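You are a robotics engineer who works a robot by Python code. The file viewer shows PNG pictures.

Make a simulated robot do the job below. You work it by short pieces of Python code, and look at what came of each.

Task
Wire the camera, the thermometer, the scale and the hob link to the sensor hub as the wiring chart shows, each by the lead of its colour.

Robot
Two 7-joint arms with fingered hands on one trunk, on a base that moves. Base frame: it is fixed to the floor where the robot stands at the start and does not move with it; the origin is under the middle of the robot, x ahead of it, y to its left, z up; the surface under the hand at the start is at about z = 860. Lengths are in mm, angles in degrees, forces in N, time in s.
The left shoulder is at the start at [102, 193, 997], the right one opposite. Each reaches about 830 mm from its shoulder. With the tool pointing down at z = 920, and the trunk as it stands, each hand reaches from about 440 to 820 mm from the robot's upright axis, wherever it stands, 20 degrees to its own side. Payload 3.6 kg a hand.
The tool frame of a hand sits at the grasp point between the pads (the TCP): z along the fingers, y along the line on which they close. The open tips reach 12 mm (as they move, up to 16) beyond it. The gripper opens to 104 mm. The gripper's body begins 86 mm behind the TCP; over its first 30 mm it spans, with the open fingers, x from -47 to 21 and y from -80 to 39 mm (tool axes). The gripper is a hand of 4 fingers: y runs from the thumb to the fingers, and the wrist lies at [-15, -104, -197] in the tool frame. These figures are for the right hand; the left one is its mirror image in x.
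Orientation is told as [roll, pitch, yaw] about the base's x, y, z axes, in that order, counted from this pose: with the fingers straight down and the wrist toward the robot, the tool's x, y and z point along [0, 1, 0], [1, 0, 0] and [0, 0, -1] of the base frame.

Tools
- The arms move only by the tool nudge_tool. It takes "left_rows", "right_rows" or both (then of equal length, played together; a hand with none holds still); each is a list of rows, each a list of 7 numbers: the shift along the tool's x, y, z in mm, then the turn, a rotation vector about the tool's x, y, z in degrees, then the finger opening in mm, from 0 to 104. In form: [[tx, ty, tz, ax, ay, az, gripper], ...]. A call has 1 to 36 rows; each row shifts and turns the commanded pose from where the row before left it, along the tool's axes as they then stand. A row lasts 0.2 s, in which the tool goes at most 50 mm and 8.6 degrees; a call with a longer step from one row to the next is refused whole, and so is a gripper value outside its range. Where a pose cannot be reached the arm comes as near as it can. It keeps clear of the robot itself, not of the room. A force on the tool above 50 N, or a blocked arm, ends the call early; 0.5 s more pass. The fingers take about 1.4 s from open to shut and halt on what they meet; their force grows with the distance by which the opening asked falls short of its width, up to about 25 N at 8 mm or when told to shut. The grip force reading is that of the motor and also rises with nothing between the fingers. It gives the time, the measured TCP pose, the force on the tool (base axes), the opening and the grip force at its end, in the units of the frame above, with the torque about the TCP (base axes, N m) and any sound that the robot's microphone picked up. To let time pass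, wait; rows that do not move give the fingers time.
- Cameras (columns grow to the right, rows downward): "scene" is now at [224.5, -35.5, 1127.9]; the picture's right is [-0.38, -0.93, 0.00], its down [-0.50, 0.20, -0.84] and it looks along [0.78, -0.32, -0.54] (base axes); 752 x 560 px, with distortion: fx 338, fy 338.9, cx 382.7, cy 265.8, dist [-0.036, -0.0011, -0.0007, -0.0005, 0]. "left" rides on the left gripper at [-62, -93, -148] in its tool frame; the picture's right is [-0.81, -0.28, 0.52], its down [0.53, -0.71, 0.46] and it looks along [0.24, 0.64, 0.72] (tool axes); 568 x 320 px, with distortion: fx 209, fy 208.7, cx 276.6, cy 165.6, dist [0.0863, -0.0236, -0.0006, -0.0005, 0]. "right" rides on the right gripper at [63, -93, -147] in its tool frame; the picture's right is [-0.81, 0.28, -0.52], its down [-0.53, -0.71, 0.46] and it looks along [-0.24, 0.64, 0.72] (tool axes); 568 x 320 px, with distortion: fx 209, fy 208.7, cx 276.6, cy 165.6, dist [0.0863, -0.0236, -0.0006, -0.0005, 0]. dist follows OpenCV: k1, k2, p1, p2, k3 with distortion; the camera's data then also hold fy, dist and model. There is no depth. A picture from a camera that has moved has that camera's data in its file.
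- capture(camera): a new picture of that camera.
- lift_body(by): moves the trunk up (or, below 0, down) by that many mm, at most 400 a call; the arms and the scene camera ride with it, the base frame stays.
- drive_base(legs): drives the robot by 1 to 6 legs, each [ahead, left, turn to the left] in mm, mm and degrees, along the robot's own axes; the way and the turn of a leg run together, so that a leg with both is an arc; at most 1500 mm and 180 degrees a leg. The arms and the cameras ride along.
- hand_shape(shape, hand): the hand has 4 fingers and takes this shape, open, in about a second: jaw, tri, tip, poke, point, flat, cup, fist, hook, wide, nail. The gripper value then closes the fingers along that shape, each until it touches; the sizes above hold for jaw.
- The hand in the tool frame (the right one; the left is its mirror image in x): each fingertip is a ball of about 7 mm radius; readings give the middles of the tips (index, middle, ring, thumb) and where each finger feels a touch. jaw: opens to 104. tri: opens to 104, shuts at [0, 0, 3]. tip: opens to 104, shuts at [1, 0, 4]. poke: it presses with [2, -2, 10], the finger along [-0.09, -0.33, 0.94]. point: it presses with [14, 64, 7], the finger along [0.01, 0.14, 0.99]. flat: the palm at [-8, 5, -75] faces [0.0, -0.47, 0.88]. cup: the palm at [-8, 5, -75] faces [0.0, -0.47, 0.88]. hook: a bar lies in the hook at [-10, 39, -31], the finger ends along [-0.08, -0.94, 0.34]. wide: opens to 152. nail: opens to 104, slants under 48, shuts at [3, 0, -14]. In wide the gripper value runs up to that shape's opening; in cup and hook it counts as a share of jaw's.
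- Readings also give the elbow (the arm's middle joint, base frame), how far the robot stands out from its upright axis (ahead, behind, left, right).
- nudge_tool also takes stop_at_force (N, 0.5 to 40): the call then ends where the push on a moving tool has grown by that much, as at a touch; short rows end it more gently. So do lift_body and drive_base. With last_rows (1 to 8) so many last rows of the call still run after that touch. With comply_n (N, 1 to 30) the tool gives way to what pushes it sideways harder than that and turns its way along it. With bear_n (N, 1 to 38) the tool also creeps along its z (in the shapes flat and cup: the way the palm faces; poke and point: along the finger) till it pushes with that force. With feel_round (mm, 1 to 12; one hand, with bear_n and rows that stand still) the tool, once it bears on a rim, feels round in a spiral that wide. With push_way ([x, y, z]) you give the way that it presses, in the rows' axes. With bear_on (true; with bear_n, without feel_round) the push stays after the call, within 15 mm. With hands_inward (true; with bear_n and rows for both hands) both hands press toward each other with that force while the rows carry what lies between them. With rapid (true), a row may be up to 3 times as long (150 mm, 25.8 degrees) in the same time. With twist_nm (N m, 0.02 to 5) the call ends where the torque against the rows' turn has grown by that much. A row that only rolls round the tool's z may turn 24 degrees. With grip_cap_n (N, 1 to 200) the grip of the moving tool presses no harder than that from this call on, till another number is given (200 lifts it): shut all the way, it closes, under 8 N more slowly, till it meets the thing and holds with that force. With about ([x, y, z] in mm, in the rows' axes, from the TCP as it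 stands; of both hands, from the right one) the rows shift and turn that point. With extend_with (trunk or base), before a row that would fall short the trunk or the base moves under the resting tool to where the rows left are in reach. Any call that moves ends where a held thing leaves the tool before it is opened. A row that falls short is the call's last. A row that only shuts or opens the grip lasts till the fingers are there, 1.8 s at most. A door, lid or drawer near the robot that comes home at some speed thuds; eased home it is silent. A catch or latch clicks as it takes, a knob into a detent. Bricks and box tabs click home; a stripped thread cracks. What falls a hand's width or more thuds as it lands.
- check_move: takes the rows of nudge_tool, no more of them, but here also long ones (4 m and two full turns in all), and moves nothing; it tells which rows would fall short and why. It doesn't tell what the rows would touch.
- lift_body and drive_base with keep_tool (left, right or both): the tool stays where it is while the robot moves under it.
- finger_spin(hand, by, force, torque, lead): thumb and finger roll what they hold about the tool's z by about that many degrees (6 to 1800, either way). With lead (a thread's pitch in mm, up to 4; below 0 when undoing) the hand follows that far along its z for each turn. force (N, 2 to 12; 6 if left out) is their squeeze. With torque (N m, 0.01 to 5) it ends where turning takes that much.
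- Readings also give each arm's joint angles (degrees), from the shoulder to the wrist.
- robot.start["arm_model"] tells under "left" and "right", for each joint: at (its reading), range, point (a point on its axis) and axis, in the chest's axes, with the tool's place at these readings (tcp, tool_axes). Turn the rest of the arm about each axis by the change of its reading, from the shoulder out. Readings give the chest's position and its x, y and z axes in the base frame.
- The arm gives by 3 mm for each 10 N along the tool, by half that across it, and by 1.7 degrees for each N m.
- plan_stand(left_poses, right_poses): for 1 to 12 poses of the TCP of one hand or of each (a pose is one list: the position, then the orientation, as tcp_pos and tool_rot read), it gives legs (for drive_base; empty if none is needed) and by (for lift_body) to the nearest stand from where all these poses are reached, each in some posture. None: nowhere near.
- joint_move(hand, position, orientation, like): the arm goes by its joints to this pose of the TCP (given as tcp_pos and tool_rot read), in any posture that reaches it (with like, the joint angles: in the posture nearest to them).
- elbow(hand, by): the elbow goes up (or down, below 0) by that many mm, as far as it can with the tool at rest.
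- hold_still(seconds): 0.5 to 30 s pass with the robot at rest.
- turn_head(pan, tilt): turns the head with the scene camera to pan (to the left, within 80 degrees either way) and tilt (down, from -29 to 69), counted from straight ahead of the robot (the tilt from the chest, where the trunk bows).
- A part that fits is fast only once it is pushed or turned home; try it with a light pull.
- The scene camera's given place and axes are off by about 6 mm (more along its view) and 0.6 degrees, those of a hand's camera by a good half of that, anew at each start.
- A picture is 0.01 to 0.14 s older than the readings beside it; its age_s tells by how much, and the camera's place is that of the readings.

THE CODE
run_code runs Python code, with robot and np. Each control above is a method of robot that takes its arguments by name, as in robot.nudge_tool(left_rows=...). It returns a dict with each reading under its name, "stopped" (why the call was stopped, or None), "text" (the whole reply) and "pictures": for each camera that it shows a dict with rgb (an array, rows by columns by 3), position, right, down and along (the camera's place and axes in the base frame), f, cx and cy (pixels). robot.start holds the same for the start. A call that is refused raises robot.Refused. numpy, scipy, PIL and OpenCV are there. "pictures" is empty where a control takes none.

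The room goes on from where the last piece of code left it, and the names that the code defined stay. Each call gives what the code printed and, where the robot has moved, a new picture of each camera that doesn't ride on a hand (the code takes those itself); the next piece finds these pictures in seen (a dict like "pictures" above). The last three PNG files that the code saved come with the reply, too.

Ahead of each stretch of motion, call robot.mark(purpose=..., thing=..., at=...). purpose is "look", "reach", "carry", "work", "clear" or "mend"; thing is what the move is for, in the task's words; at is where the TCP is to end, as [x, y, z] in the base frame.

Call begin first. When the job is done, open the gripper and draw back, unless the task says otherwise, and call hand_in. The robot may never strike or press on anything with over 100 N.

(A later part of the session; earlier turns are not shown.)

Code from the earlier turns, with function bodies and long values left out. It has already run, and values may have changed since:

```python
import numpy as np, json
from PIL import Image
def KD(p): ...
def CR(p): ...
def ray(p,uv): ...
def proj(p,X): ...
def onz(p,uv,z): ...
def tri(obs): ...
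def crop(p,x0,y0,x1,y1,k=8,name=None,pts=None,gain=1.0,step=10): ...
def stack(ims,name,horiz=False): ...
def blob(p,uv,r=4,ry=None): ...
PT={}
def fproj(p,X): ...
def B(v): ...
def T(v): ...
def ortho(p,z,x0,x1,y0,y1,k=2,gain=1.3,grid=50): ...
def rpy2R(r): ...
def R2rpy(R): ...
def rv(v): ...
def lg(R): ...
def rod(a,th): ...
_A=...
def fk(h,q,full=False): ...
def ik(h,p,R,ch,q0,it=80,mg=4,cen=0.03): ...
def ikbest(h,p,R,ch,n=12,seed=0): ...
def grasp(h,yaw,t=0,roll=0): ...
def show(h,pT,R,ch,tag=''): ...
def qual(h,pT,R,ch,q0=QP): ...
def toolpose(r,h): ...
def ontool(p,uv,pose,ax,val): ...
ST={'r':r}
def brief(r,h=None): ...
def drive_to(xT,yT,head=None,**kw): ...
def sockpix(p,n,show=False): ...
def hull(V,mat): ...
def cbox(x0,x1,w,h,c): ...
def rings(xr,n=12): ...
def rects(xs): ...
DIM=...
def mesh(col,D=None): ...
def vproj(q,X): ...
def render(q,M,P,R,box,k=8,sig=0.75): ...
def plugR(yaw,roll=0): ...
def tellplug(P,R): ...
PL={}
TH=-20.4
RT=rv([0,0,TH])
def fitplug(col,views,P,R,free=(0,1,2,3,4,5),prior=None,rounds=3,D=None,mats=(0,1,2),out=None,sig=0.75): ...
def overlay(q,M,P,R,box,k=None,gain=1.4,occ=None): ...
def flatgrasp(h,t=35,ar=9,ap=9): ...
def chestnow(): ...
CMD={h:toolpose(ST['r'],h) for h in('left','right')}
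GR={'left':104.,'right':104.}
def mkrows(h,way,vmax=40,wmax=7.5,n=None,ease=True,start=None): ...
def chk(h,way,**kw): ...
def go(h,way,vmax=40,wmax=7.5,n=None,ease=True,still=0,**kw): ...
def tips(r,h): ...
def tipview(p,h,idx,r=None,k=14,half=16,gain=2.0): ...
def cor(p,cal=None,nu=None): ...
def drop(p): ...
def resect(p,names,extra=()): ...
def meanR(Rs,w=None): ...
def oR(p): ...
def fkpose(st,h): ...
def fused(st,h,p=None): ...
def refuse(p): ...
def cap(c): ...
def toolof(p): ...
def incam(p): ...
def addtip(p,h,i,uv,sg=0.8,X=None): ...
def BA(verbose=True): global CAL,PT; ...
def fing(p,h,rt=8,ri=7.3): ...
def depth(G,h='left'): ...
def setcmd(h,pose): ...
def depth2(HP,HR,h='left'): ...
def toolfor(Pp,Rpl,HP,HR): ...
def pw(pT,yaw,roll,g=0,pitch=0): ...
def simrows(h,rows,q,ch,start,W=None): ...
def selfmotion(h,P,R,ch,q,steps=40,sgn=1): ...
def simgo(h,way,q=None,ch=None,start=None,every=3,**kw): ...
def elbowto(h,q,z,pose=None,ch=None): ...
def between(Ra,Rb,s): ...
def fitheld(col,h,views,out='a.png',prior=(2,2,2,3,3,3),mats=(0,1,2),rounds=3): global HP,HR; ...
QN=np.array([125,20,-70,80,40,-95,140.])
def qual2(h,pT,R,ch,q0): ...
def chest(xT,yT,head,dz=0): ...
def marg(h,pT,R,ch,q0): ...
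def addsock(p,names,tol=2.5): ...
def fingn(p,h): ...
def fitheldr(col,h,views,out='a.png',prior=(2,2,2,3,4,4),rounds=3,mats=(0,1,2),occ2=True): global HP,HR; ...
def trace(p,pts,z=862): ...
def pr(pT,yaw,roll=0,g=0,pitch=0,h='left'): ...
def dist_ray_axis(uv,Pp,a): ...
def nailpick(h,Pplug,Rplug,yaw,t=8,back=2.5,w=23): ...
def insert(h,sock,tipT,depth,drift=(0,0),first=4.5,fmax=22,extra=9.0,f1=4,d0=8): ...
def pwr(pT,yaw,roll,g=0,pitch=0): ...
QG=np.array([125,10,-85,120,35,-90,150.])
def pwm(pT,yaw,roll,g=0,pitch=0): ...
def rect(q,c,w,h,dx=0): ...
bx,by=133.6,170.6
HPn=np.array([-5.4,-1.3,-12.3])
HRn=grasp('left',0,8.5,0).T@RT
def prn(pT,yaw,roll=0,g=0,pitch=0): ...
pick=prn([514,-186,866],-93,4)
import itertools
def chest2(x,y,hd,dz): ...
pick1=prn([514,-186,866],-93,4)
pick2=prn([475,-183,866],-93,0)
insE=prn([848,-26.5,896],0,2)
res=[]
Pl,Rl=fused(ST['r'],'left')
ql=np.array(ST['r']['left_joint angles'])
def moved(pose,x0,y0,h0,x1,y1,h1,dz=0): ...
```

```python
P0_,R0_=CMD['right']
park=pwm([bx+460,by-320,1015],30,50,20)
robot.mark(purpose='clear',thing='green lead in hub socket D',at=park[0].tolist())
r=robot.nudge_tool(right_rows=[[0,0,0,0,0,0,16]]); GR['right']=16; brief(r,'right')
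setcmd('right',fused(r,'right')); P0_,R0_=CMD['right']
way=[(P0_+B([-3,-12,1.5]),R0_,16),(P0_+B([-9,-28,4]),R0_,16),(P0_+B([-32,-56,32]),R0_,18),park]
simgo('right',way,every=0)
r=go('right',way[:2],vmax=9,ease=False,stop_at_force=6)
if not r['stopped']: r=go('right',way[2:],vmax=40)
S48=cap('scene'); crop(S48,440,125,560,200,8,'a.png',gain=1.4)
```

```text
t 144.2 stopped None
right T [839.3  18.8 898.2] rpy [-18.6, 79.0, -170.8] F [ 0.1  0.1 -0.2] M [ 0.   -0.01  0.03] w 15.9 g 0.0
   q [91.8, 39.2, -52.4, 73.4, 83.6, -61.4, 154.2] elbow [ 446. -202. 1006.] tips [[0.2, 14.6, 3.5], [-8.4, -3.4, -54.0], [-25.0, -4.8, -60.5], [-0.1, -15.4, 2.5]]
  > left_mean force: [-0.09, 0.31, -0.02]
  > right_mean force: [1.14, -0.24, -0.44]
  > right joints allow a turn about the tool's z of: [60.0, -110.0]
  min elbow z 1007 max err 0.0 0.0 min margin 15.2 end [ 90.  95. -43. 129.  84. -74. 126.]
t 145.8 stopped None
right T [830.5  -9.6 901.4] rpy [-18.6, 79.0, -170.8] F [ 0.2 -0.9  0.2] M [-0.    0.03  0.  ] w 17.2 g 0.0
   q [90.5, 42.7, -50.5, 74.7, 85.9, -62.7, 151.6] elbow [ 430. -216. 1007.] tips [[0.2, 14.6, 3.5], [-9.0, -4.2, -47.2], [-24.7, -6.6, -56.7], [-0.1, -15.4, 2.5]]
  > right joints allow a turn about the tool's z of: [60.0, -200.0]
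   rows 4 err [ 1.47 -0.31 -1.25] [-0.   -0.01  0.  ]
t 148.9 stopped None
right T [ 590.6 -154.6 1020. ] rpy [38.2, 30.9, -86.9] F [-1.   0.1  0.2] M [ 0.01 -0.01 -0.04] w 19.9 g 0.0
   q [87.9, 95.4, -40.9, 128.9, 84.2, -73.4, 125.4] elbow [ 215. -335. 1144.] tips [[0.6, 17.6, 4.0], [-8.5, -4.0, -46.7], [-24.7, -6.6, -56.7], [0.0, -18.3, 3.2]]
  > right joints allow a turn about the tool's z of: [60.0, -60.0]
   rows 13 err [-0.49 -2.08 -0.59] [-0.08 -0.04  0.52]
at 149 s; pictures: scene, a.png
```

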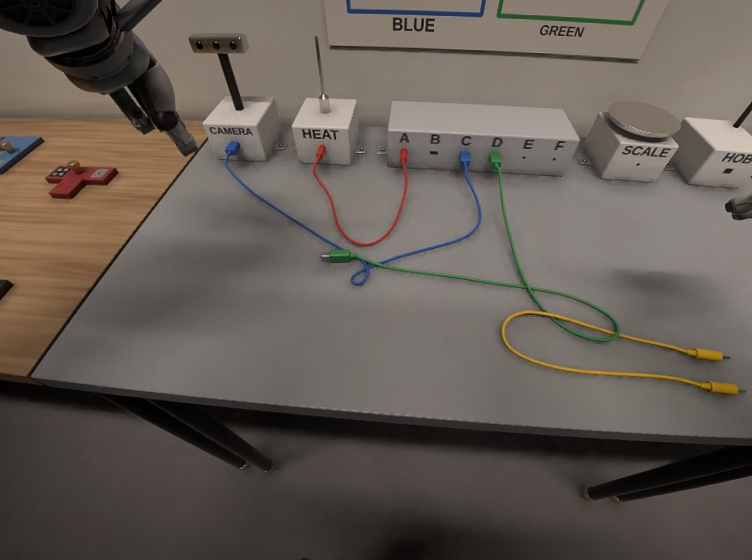

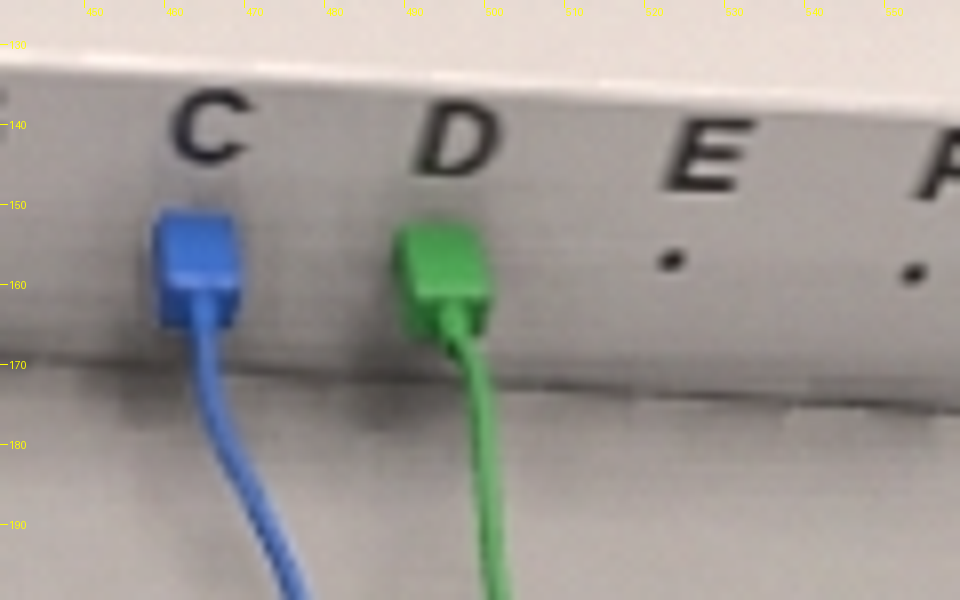

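```python
addsock(S48,['B','E','F','scale','hob']); BA(0)
robot.mark(purpose='reach',thing='yellow lead (hub end)',at=B([514,-186,884]).tolist())
r=drive_to(170,-105); brief(r)
S49=cap('scene'); L49=cap('left')
addsock(S49,['B','E','F','scale','hob']); BA(0)
print({k:tellplug(*v) for k,v in PL.items()})
ortho(S49,866,430,600,-260,-100,k=5).save('a.png')
```

```text
scene B [ 0.1 -0. ]; E [ 0.2 -0.1]; F [0.2 0. ]; scale [ 0.1 -0.1]; hob [ 0.1 -0.1]
base T [ 170.9 -111.7    0. ] -19.8 stopped None
t 152.0 stopped None
left T [ 697.7  156.8 1010.7] rpy [-9.5, 0.2, 20.0] F [ 0.3 -0.8  0.5] M [ 0.    0.   -0.02] w 24.9 g 0.0
   q [144.3, 62.3, -100.1, 119.4, 66.3, -89.3, 98.7] elbow [ 404.  349. 1177.] tips [[-1.2, 20.2, -13.7], [7.6, -4.0, -47.1], [24.4, -6.7, -56.4], [-1.6, -20.6, -14.7]]
right T [ 630.6 -428.1 1018.9] rpy [38.3, 31.1, -86.5] F [-1.  -0.3 -1. ] M [-0.01  0.01  0.01] w 19.9 g 0.0
   q [87.8, 95.4, -41.0, 128.8, 84.3, -73.3, 125.5] elbow [ 261. -616. 1140.] tips [[0.6, 17.6, 4.0], [-8.5, -4.0, -46.7], [-24.7, -6.6, -56.7], [0.0, -18.3, 3.2]]
scene B [ 0.2 -0.2]; E [-0.  -0.1]; F [-0.1 -0.1]; scale [-0.  -0.1]; hob [-0.  -0.2]
{'b1': 'T [ 602.8 -228.2  867.8] roll 90.0 pitch(down) 0.0 yaw -87.7', 'b2': 'T [ 559.4 -231.4  867.8] roll 90.8 pitch(down) 0.4 yaw -85.3', 'r1': 'T [759.2  25.6 866. ] roll 0.0 pitch(down) 0.0 yaw -57.1', 'r2': 'T [790.8 -55.8 865.9] roll -0.0 pitch(down) -1.2 yaw -85.8', 'g1': 'T [627.6 259.2 867.9] roll 89.4 pitch(down) 0.1 yaw 95.6', 'g2': 'T [592.4 244.1 868.1] roll 89.5 pitch(down) 0.4 yaw 80.1'}
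at 152 s; pictures: scene, a.png
```

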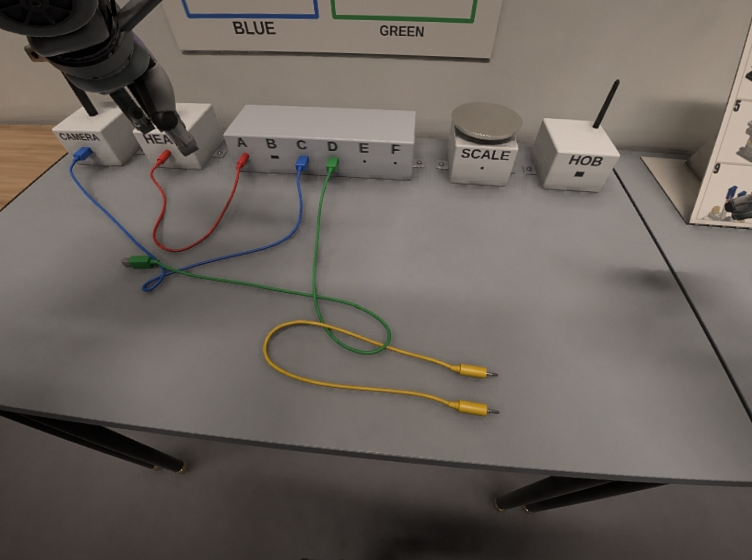

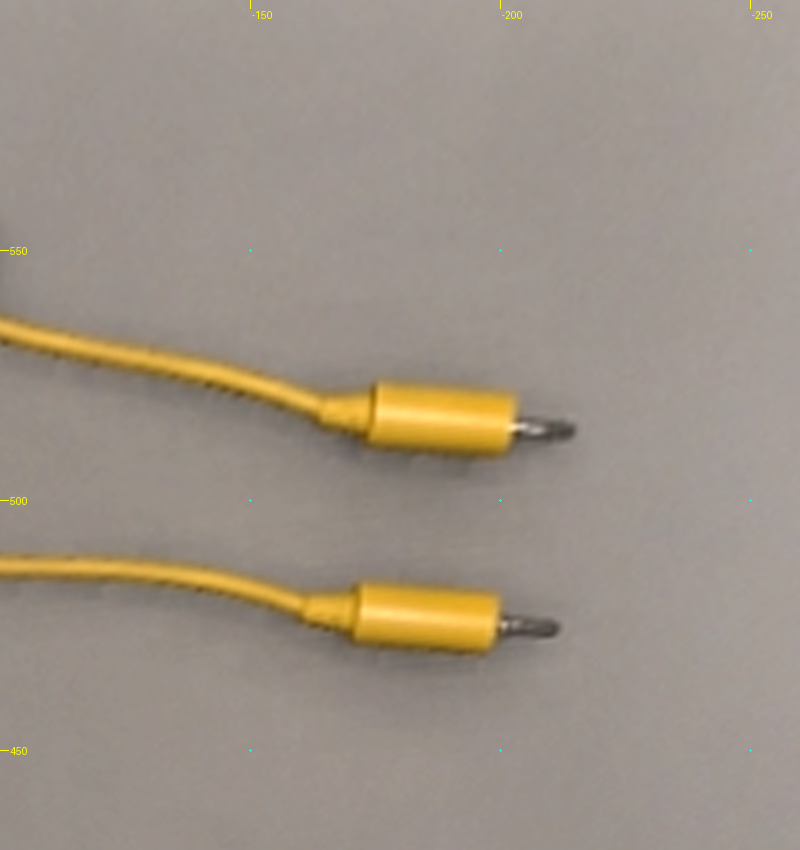

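```python
print(DIM)
for n,p0 in (('y1',[516.3,-188.5,866]),('y2',[476.5,-185.5,866])):
    P,R,c,sd=fitplug('yellow',[(S49,[]),(S48,[])],B(p0),plugR(-95),free=(0,1,2,4,5),prior=(3,3,.5,3,3,5),out=n+'.png'); PL[n]=(P,R); print(n,tellplug(P,R),c,sd)
```

```text
{'blue': {'L': 28, 'W': 15.7, 'H': 11.5, 'tl': 9, 'tw': 12, 'th': 4.8}, 'green': {'L': 28, 'W': 15.7, 'H': 11.5, 'tl': 12, 'tw': 12, 'th': 8}, 'yellow': {'L': 28, 'W': 12, 'tl': 14, 'tw': 3.5}, 'red': {'L': 28, 'W': 12, 'tl': 14, 'tw': 3.5}}
y1 T [ 516.  -187.4  865.6] roll 0.0 pitch(down) -1.8 yaw -95.3 354.5 [0.13 0.11 0.18 0.43 0.29]
y2 T [ 476.4 -184.2  865.7] roll 0.0 pitch(down) -1.9 yaw -95.2 360.7 [0.11 0.07 0.16 0.44 0.25]
at 152 s; pictures: y1.png, y2.png
```

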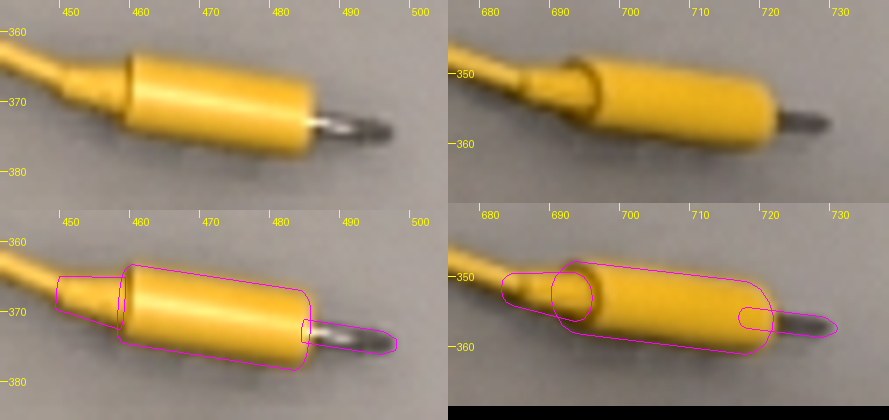

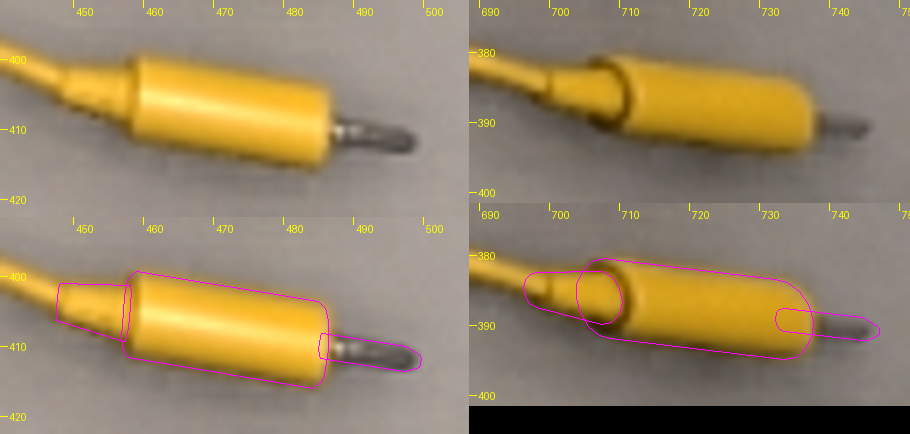

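```python
setcmd('left',fused(ST['r'],'left')); GR['left']=24
midn=np.array([-2.6,-0.7,-14.6])
def npose(P,R,yaw,roll=3,back=2.5,t=8):
    Rn=grasp('left',yaw,t,roll); Pc=P-R[:,0]*back; Pc[2]=868.4+0.35*abs(roll); return Pc-Rn@midn,Rn
Pg,Rn=npose(*PL['y1'],-95.3)
way=[(B([575,-90,985]),between(CMD['left'][1],Rn,.75),22),(Pg+B([4,6,50]),Rn,21),(Pg+[0,0,17],Rn,21)]
simgo('left',way,every=3); chk('left',way)
print(T(Pg))
```

```text
0 [ 144.   61. -100.  122.   67.  -89.  100.] err 0.0 0.0 elb [ 409.  344. 1181.] wristz 1204
    3 [144.  54. -98. 131.  70. -89. 104.] err 0.0 0.0 elb [ 438.  319. 1195.] wristz 1202
    6 [143.  40. -95. 136.  72. -88. 111.] err 0.0 0.0 elb [ 486.  264. 1210.] wristz 1190
    9 [140.  23. -96. 137.  68. -87. 119.] err 0.0 0.0 elb [ 531.  182. 1207.] wristz 1159
    12 [ 132.   11. -103.  136.   56.  -86.  126.] err 0.0 0.0 elb [ 554.  119. 1168.] wristz 1092
    13 [ 130.   10. -106.  135.   52.  -86.  128.] err 0.0 0.0 elb [ 557.  111. 1153.] wristz 1070
  min elbow z 1153 max err 0.0 0.0 min margin 6.7 end [ 130.   10. -106.  135.   52.  -86.  128.]
14 rows: every row is in reach
left fingertips at the last pose, as now bent (base frame): [[439.0, -362.0, 884.0], [425.0, -339.0, 918.0], [431.0, -322.0, 924.0], [402.0, -344.0, 888.0]]
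[ 516.19 -184.34  854.61]
at 152 s; pictures: scene
```

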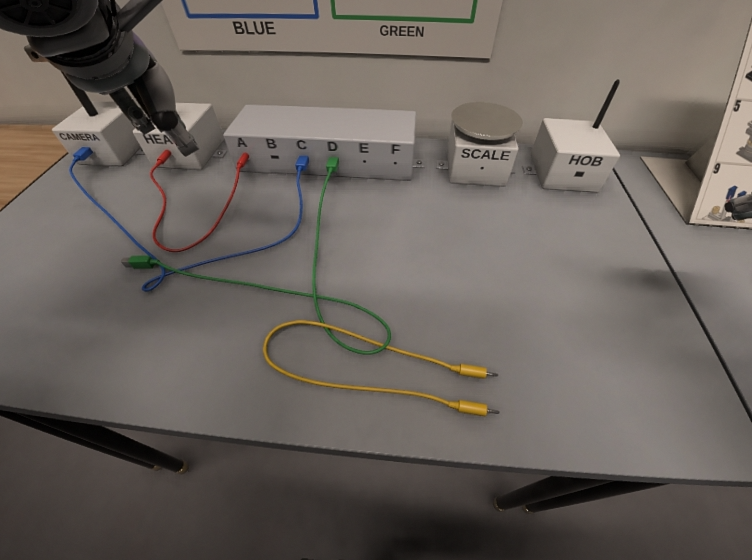

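```python
Pg,Rn=npose(*PL['y1'],-95.3,roll=2)
way=[(B([575,-90,985]),between(CMD['left'][1],Rn,.75),22),(Pg+B([4,6,52]),Rn,21),(Pg+[0,0,17],Rn,21)]
robot.mark(purpose='reach',thing='yellow lead (hub end)',at=Pg.tolist())
r=go('left',way,vmax=36,still=1)
L50=cap('left'); S50=cap('scene')
addsock(S50,['B','E','F','scale','hob']); addsock(L50,['B','E','F','scale','hob']); BA(0)
Image.fromarray(L50['rgb']).resize((1136,640),Image.BICUBIC).save('b.png')
print(T(toolof(L50)[0]),T(fused(r,'left')[0]),T(CMD['left'][0]))
My=mesh('yellow'); u=vproj(cor(L50),PL['y1'][0])[0]; box=(int(u[0])-45,int(u[1])-25,int(u[0])+45,int(u[1])+55)
stack([overlay(cor(L50),My,*PL[n],box,k=7) for n in ('y1','y2')],'a.png',True)
```

```text
t 155.6 stopped None
left T [ 518.3 -184.4  871.7] rpy [-7.9, 1.9, -25.8] F [0.9 0.5 0.2] M [0.01 0.   0.  ] w 21.7 g 0.1
   q [129.8, 9.1, -107.0, 135.0, 51.0, -86.9, 128.4] elbow [ 558.  108. 1154.] tips [[-1.8, 17.9, -13.2], [7.9, -4.2, -48.1], [24.4, -6.7, -56.4], [-2.3, -18.4, -15.1]]
  > left joints allow a turn about the tool's z of: [210.0, -60.0]
   rows 16 err [ 1.83 -0.04  0.44] [ 0.09 -0.11 -0.1 ]
scene B: rejected [-2.46  8.45]; E: rejected [ 18.28 -18.98]; F: rejected [  2.61 -20.21]; scale [-0.1 -0.1]; hob [-0.1 -0.2]
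left B: rejected [-4.31  0.81]; E [ 0.3 -0.6]; F [ 0.1 -0.5]; scale [-0.1 -0.7]
[ 518.17 -184.4   871.67] [ 517.65 -184.69  871.32] [ 516.45 -184.37  871.26]
at 156 s; pictures: scene, b.png, a.png
```

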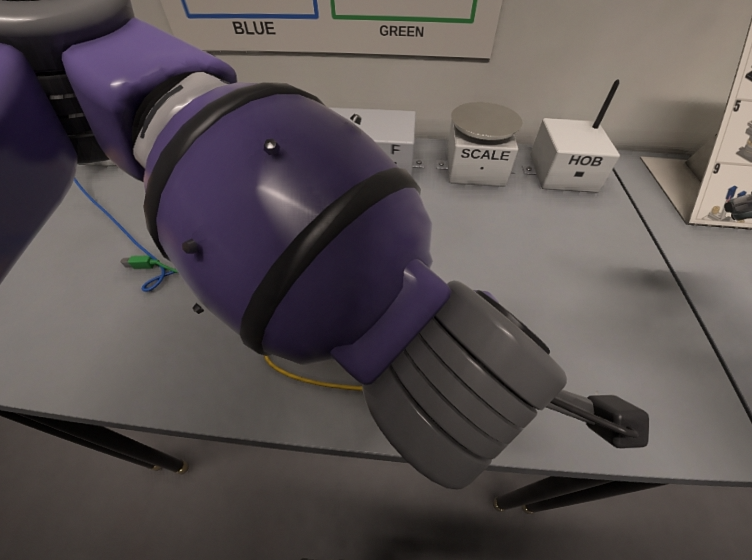

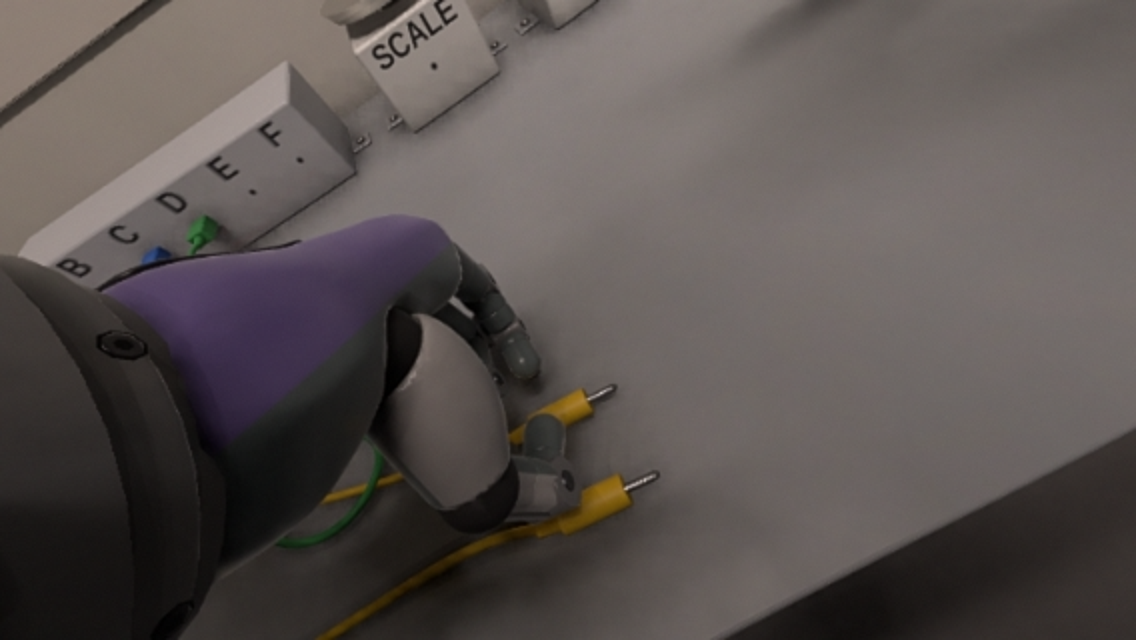

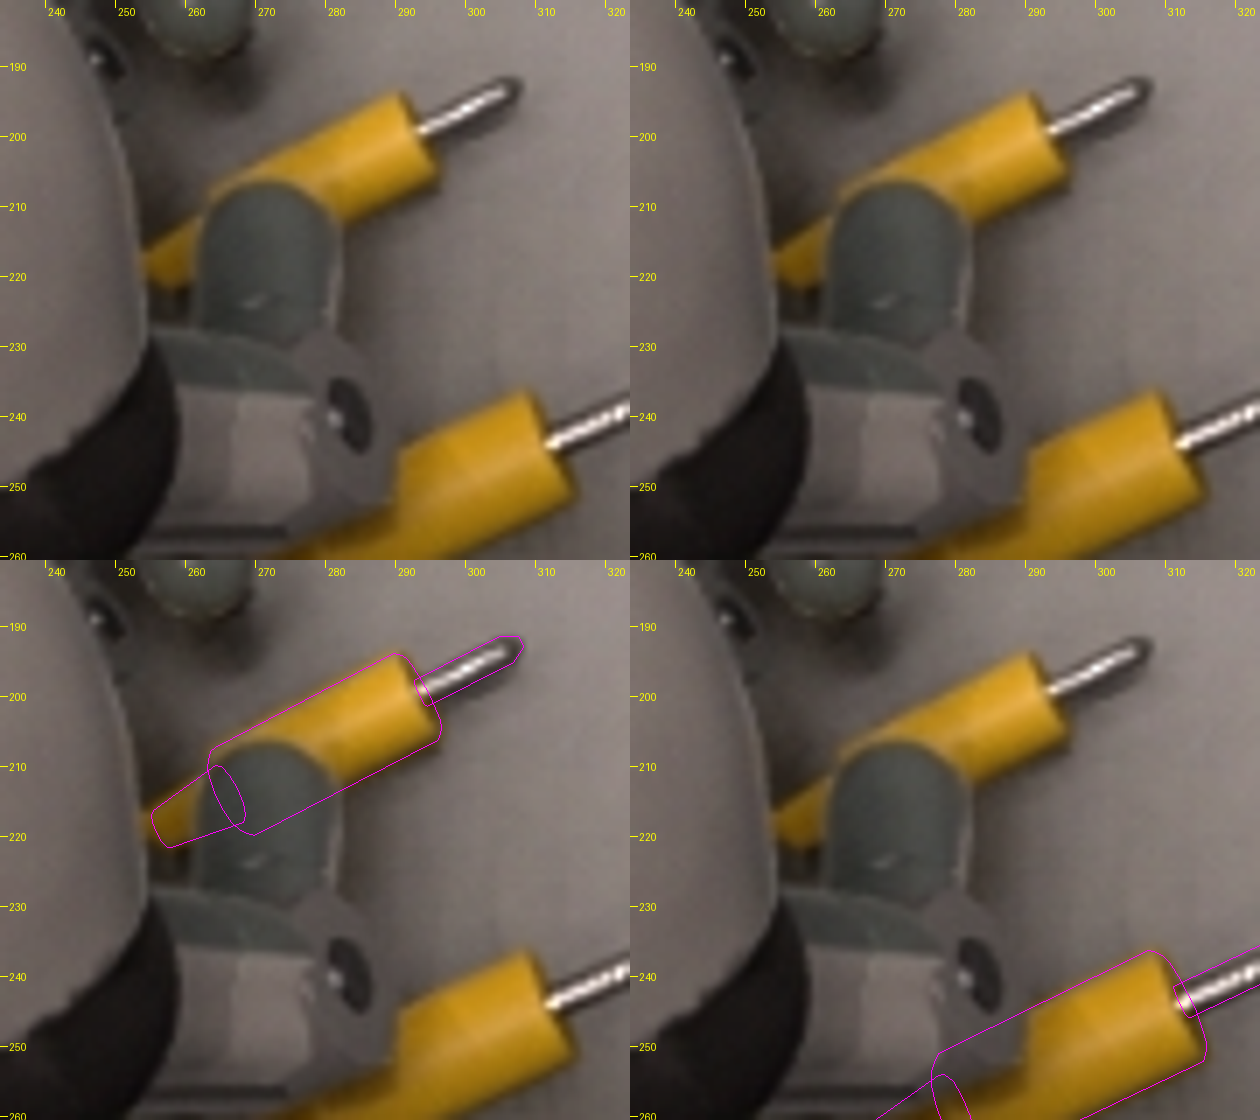

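```python
setcmd('left',toolof(L50))
def nailpick2(P,R,yaw,roll=0,w=21,dz=0.0):
    h='left'; Pg,Rn=npose(P,R,yaw,roll=roll); Pg=Pg+[0,0,dz]
    r=go(h,[(Pg+[0,0,9],Rn,w),(Pg,Rn,w)],vmax=6,stop_at_force=5)
    for k in range(3):
        r=robot.nudge_tool(left_rows=[[0,0,0,0,0,0,w]]*3,bear_n=3); ST['r']=r
        z=(fused(r,h)[0]+Rn@midn)[2]; print('bear',round(z,1),r[h+'_wrist_force'],r.get(h+'_touch'))
        if z<869.3+0.35*abs(roll) and r[h+'_wrist_force'][2]>1.2: break
    else: return None
    r=robot.nudge_tool(left_rows=[[0,0,0,0,0,0,0]]*2,bear_n=3,grip_cap_n=5); GR[h]=0; brief(r,h); setcmd(h,fused(r,h)); return r
r=nailpick2(*PL['y1'],-95.3,roll=1)
L51=cap('left'); addsock(L51,['E','F','scale']); BA(0)
u=vproj(cor(L51),PL['y1'][0])[0]; box=(int(u[0])-45,int(u[1])-30,int(u[0])+55,int(u[1])+65)
stack([overlay(cor(L51),My,*PL[n],box,k=6) for n in ('y1','y2')],'a.png',True)
```

```text
t 157.0 stopped stopped in row 4 (left hand): the force on the tool changed by as much as was asked; the commanded pose now lies on the row's line, as far along as the tool got
left T [ 516.9 -183.4  859.1] rpy [-8.3, 1.2, -25.7] F [ 0.3 -0.2  0.9] M [0.02 0.02 0.05] w 21.7 g 0.0
   q [127.9, 8.5, -108.9, 135.3, 47.4, -87.7, 129.9] elbow [ 561.  107. 1143.] tips [[-1.8, 17.9, -13.2], [7.9, -4.2, -48.1], [24.4, -6.7, -56.4], [-2.2, -17.4, -15.0]]
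  > left_touch: [-, -, -, [0.5, -39.8, -11.8]]
  > left joints allow a turn about the tool's z of: [240.0, -60.0]
  > stopped in row 4 (left hand): the force on the tool changed by as much as was asked; the commanded pose now lies on the row's line, as far along as the tool got
   rows 4 err [0.15 0.95 5.18] [-0.28  0.23  0.01]
bear 873.9 [0.9, -0.3, 2.4] [None, None, None, [1.2, -39.4, -11.8]]
bear 873.4 [0.7, 0.3, 2.6] [None, None, None, [1.1, -38.0, -12.5]]
bear 874.0 [0.7, 1.0, 3.3] [None, None, None, [0.2, -39.8, -12.1]]
left E [-0.4  0.2]; F [-0.3  0.2]; scale [-0.5  0.2]
at 160 s; pictures: scene, a.png
```

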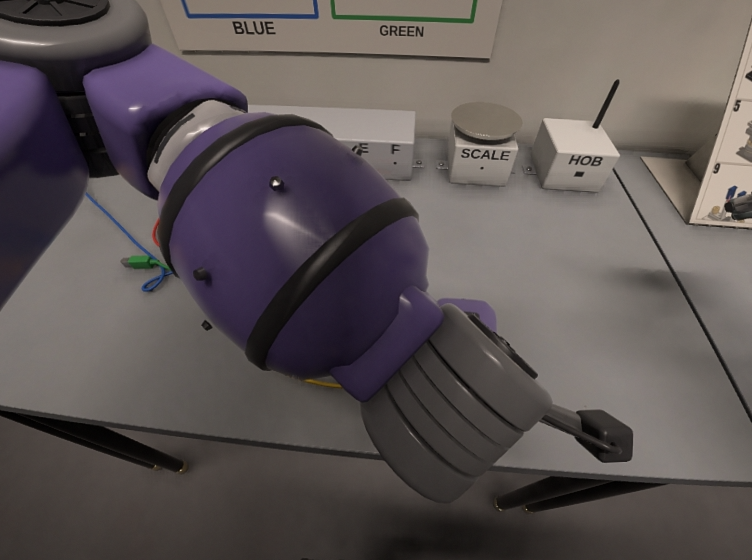

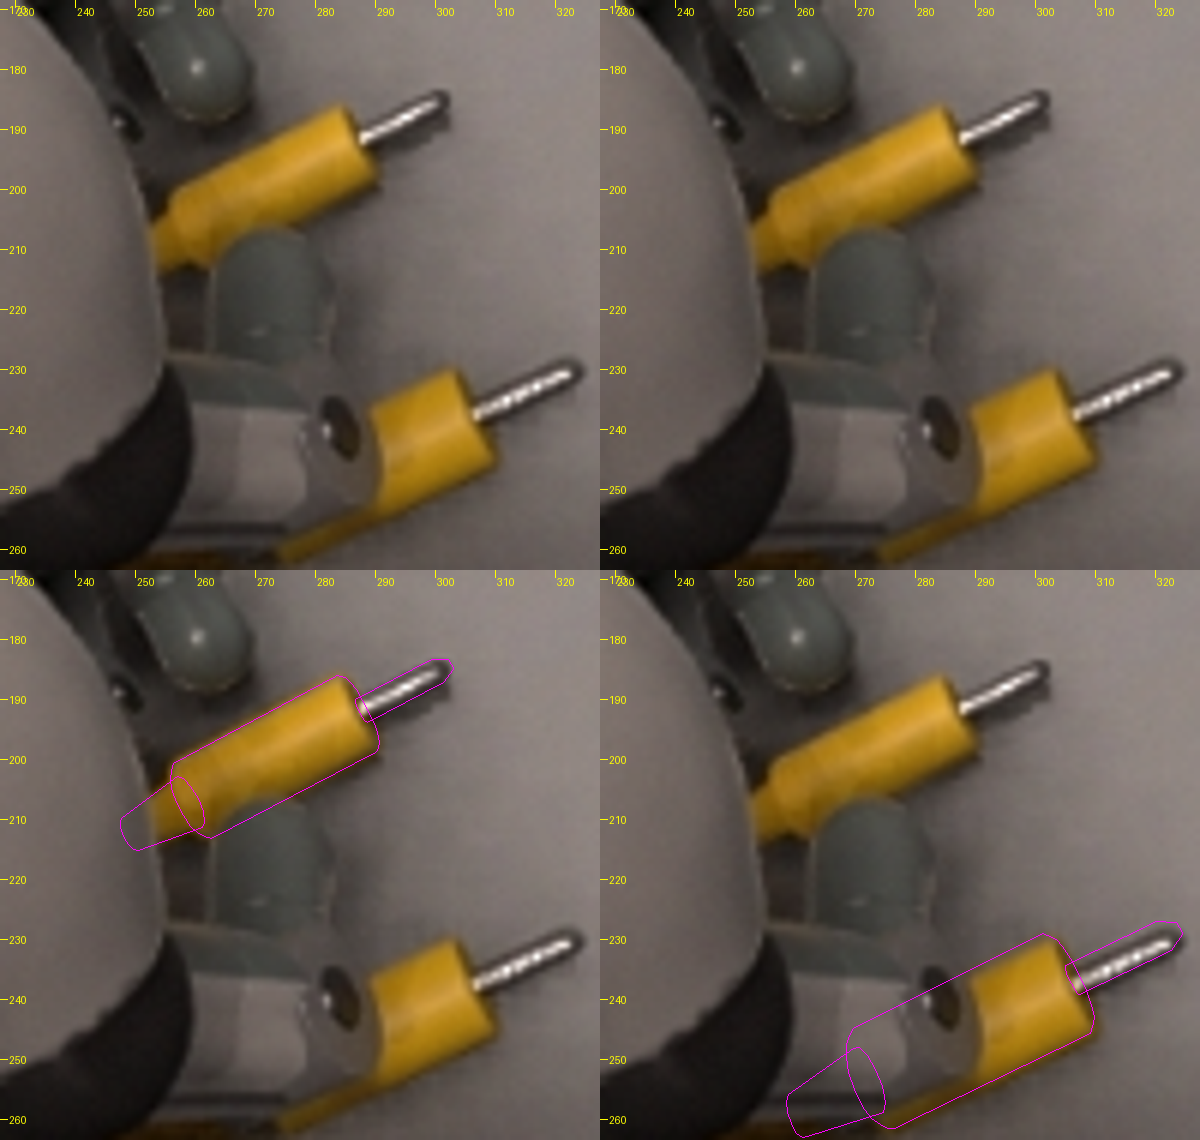

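```python
Pt,Rt=toolof(L51); setcmd('left',(Pt,Rt)); print(T(Pt+Rt@midn))
nrm=B([np.cos(np.radians(-5.3)),np.sin(np.radians(-5.3)),0]); up=np.array([0,0,1.])
z0=(Pt+Rt@midn)[2]; dz=868.9-z0
Rn=grasp('left',-95.3,8,0.5)
way=[(Pt+nrm*1+up*1.3,Rt,21),(Pt+nrm*6.5+up*0.2,Rt,21),(Pt+nrm*10.5+up*(dz*0.5),Rt,21),(Pt+nrm*13.5+up*dz,Rn,21)]
robot.mark(purpose='mend',thing='yellow lead (hub end): clear the neighbouring plug',at=way[-1][0].tolist())
r=go('left',way,vmax=2.5,ease=False,stop_at_force=7)
L52=cap('left'); addsock(L52,['E','F','scale']); BA(0)
Pt,Rt=toolof(L52); print(T(Pt+Rt@midn))
u=vproj(cor(L52),PL['y1'][0])[0]; box=(int(u[0])-45,int(u[1])-40,int(u[0])+55,int(u[1])+55)
stack([overlay(cor(L52),My,*PL[n],box,k=6) for n in ('y1','y2')],'a.png',True)
```

```text
[ 515.95 -184.84  873.86]
t 161.5 stopped None
left T [ 530.4 -184.7  853.8] rpy [-7.6, 0.6, -25.8] F [0.5 0.6 1.4] M [-0.    0.03 -0.01] w 22.2 g 0.0
   q [127.4, 8.9, -109.8, 132.9, 46.2, -86.5, 127.8] elbow [ 559.  110. 1143.] tips [[-1.7, 18.3, -14.3], [7.9, -4.2, -48.1], [24.4, -6.7, -56.4], [-2.0, -19.6, -14.8]]
  > left_touch: [[-1.5, 17.7, -6.7], -, -, -]
  > left joints allow a turn about the tool's z of: [260.0, -60.0]
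   rows 7 err [ 0.53  0.95 -0.27] [ 0.41  0.06 -0.1 ]
left E [-0.  -0.1]; F [-0.1 -0.1]; scale [-0.3 -0.3]
[ 529.21 -185.64  868.22]
at 162 s; pictures: scene, a.png
```

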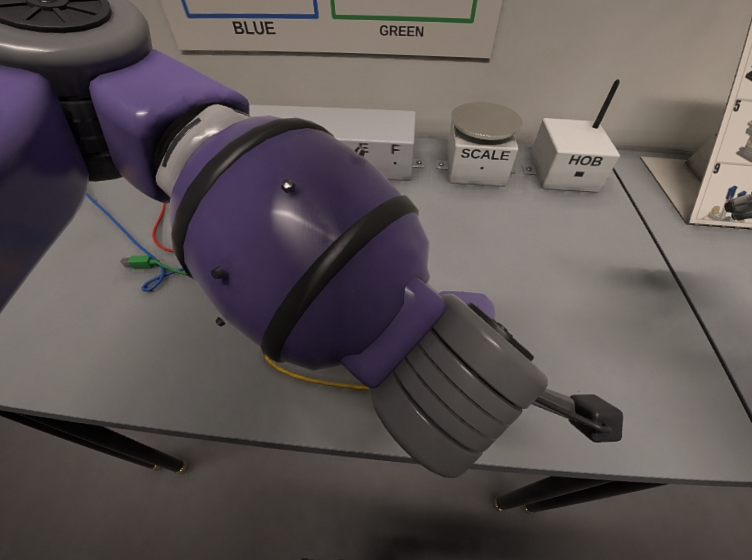

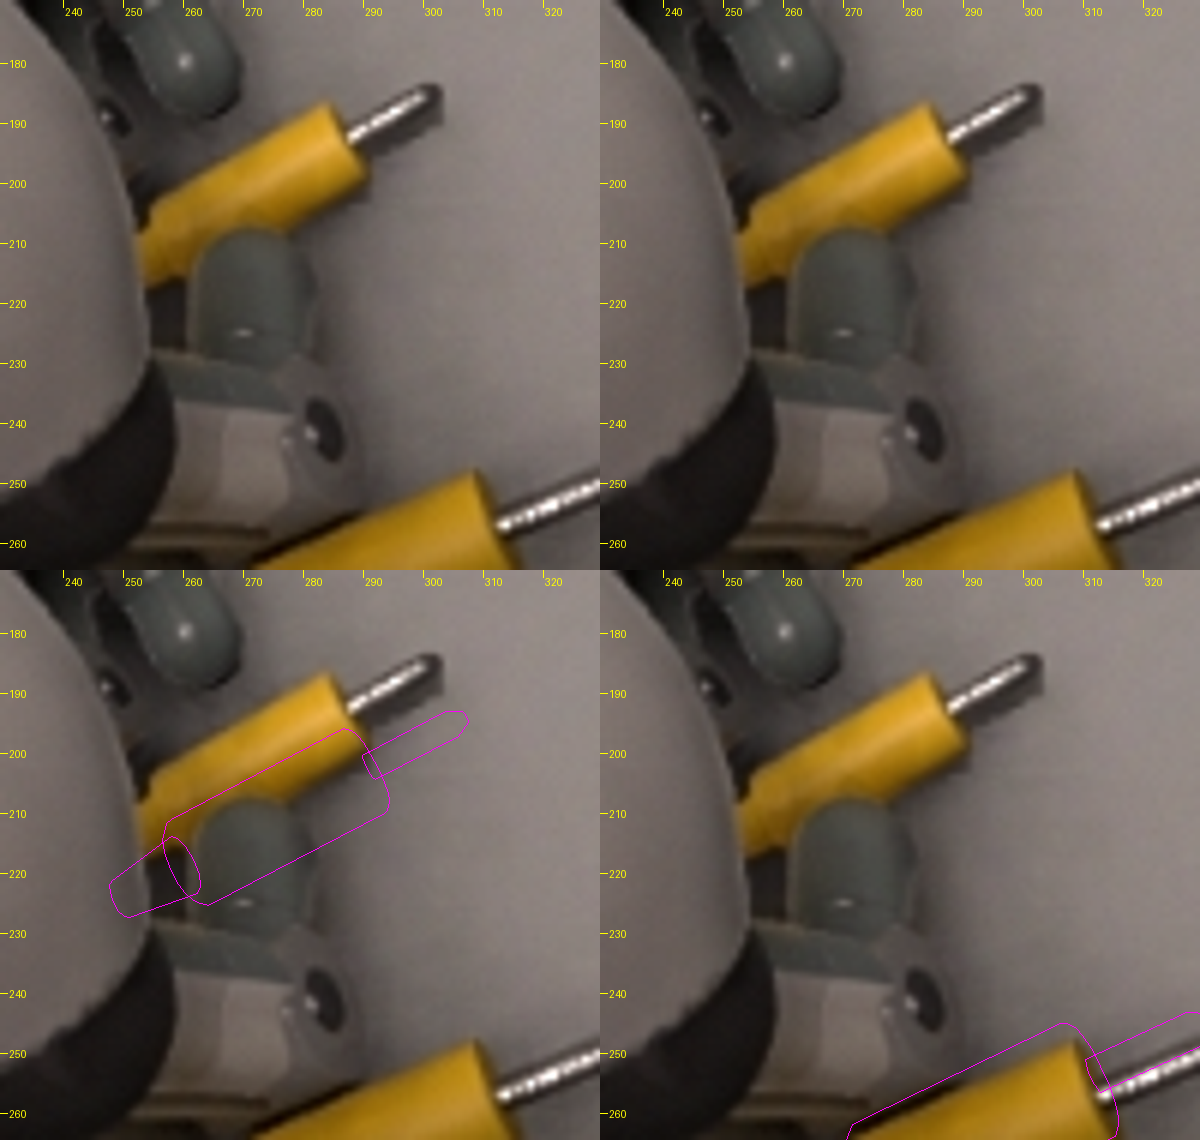

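```python
robot.mark(purpose='reach',thing='yellow lead (hub end)',at=CMD['left'][0].tolist())
r=robot.nudge_tool(left_rows=[[0,0,0,0,0,0,0]]*2,bear_n=3,grip_cap_n=5); GR['left']=0; brief(r,'left')
L53=cap('left'); addsock(L53,['E','F','scale']); BA(0); setcmd('left',toolof(L53))
HP,HR=HPn.copy(),HRn.copy()
P,R=fitheldr('yellow','left',[L53])
```

```text
t 163.1 stopped None
left T [ 530.4 -185.2  853.3] rpy [-7.7, 0.4, -25.6] F [ 1.1 -0.1  1.9] M [ 0.   -0.01  0.03] w 7.1 g 5.7
   q [127.3, 8.8, -109.9, 132.9, 45.9, -86.6, 127.9] elbow [ 560.  106. 1138.] tips [[-4.6, 8.7, -14.6], [8.4, -4.4, -53.3], [25.3, -6.2, -61.1], [-2.7, -13.8, -15.2]]
  > left_mean force: [0.45, -0.16, 1.99]
  > left_touch: [[-3.4, 5.0, -12.4], -, -, [-2.3, -6.9, -14.3]]
  > right_mean force: [0.25, 0.07, 0.08]
  > left joints allow a turn about the tool's z of: [260.0, -60.0]
left E [ 0.2 -0.4]; F [ 0.1 -0.3]; scale [ 0.1 -0.4]
T [ 528.8 -189.7  864.7] roll -0.4 pitch(down) -0.8 yaw -95.1 321.2 [0.24 0.49 0.74 1.45 1.08]
tip [ 526.35 -217.59  865.09] in hand [ -5.64  -0.96 -11.13] [-0.99  0.    0.12] tip in hand [-33.44  -0.88  -7.81]
at 163 s; pictures: scene, a.png
```

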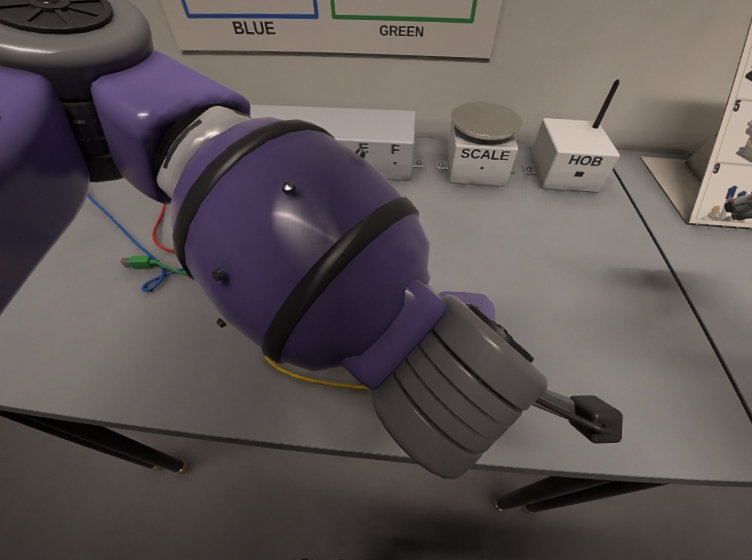

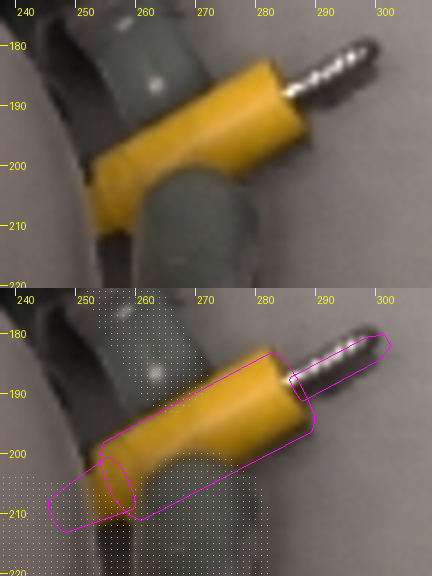

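```python
E_=T(PT['E']); HP=np.array([-5.2,-1.4,-12.0]); HR=HRn.copy()
P0_,R0_=CMD['left']
way=[pr([625,-135,922],-55,3),pr([745,-52,916],-12,3),pr([E_[0]-28-16,E_[1],E_[2]+1],0,3)]
robot.mark(purpose='carry',thing='yellow lead to hub socket E',at=way[-1][0].tolist())
lift=(P0_+[0,0,24],R0_,0)
simgo('left',[lift]+way,every=4,vmax=26)
rc=chk('left',[lift]+way,vmax=26)
if 'every row' in rc['text']:
    rows=[[*(R0_.T@[0,0,8.]),0,0,0,0]]*3
    rows2,end,g=mkrows('left',way,26,7,start=lift[:2])
    r=robot.nudge_tool(left_rows=rows+rows2,grip_cap_n=20); CMD['left']=end; brief(r,'left')
    L54=cap('left'); S54=cap('scene')
    Image.fromarray(L54['rgb']).resize((1136,640),Image.BICUBIC).save('b.png')
```

```text
0 [ 129.    9. -108.  134.   49.  -87.  127.] err 0.0 0.0 elb [ 558.  110. 1149.] wristz 1062
    4 [ 132.   12. -103.  131.   57.  -91.  130.] err 0.0 0.0 elb [ 555.  121. 1166.] wristz 1093
    8 [ 131.   14. -101.  117.   67.  -99.  142.] err 0.0 0.0 elb [ 553.  133. 1163.] wristz 1108
    12 [ 129.   14. -101.   98.   72. -105.  150.] err 0.0 0.0 elb [ 554.  135. 1153.] wristz 1105
    16 [ 127.   10. -102.   75.   73. -105.  148.] err 0.0 0.0 elb [ 559.  112. 1139.] wristz 1096
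    19 [ 124.    4. -103.   56.   72. -103.  143.] err 0.0 0.0 elb [ 561.   81. 1125.] wristz 1083
  min elbow z 1125 max err 0.0 0.0 min margin 9.1 end [ 124.    4. -103.   56.   72. -103.  143.]
20 rows: every row is in reach
left fingertips at the last pose, as now bent (base frame): [[754.0, -297.0, 897.0], [734.0, -301.0, 935.0], [716.0, -298.0, 940.0], [745.0, -317.0, 900.0]]
t 167.7 stopped None
left T [808.6 -25.1 885. ] rpy [-8.8, 3.1, 69.8] F [ 0.4 -0.3  0. ] M [ 0.01 -0.02  0.  ] w 4.8 g 20.0
   q [125.8, 4.2, -106.5, 57.1, 75.4, -100.9, 143.8] elbow [ 560.   83. 1132.] tips [[-3.8, 8.4, -13.5], [8.3, -1.9, -58.1], [25.1, -3.8, -65.4], [-3.0, -12.1, -16.0]]
  > left_touch: [[-3.1, 3.6, -13.5], -, -, [-3.5, -6.9, -15.3]]
  > left joints allow a turn about the tool's z of: [120.0, -30.0]
at 168 s; pictures: scene, b.png
```

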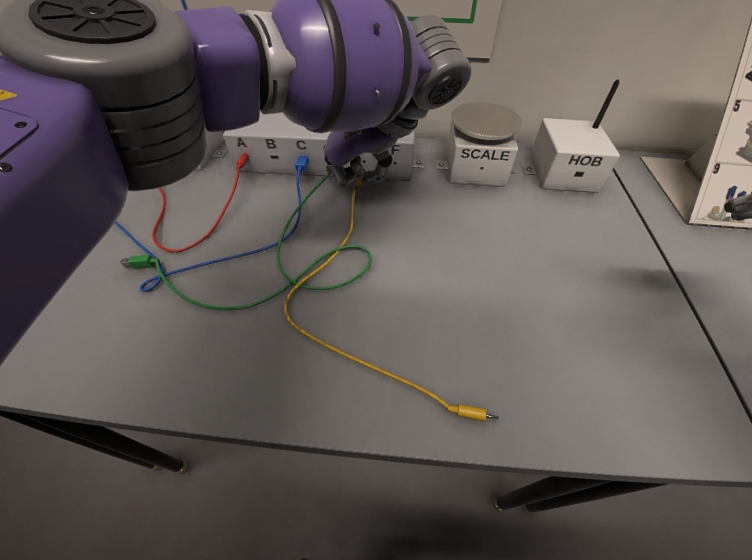

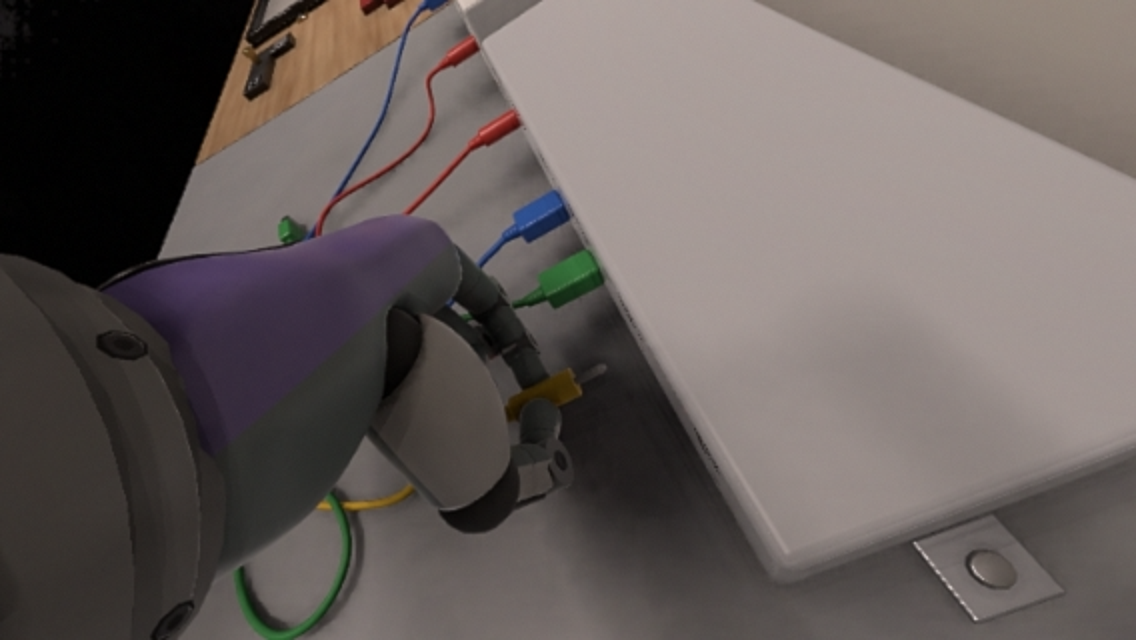

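```python
addsock(S54,['B','scale','hob']); BA(0)
print(T(toolof(L54)[0]),T(fused(r,'left')[0]),T(CMD['left'][0]),'cam',T(cor(L54)['position']))
ims=[]
for col,s in (('green','D'),('blue','C'),('red','A')):
    P0=PT[s]-B([14,0,0]); 
    P,R,c,sd=fitplug(col,[(L54,[])],P0,plugR(0),free=(0,1),mats=(0,2),D=dict(DIM[col],tl=0.1),out=None)
    print(col,T(P-P0).round(2),'px',(vproj(cor(L54),P)-vproj(cor(L54),P0)).round(2),c)
    u=vproj(cor(L54),P0)[0]; ims.append(overlay(cor(L54),mesh(col),P0,plugR(0),(int(u[0])-28,int(u[1])-20,int(u[0])+28,int(u[1])+20),k=8,gain=1.8))
stack(ims,'b.png',True)
P,R=fitheldr('yellow','left',[L54,S54]); print(T(PT['E']))
crop(S54,320,145,400,205,12,'c.png',gain=2.0,pts=vproj(cor(S54),PT['E']))
```

```text
scene B [ 0.2 -0.1]; scale [ 0. -0.]; hob [-0.  -0.1]
[808.61 -25.29 885.23] [808.8  -25.55 885.21] [808.74 -25.82 884.5 ] cam [ 850.51 -111.8  1043.44]
green [1.8  0.84 0.  ] px [[ 1.39 -1.48]] 81.3
blue [0.22 0.26 0.  ] px [[ 0.11 -0.24]] 75.5
red [-0.5  1.9  0. ] px [[-0.61 -0.45]] 52.1
T [812.3 -25.8 896.9] roll -3.1 pitch(down) -0.8 yaw -0.8 170.5 [0.17 0.36 0.51 1.42 1.09]
tip [840.28 -26.14 897.25] in hand [ -5.4   -1.12 -10.9 ] [-0.99 -0.02  0.14] tip in hand [-33.12  -1.57  -7.  ]
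[856.1  -26.56 896.2 ]
at 168 s; pictures: b.png, a.png, c.png
```

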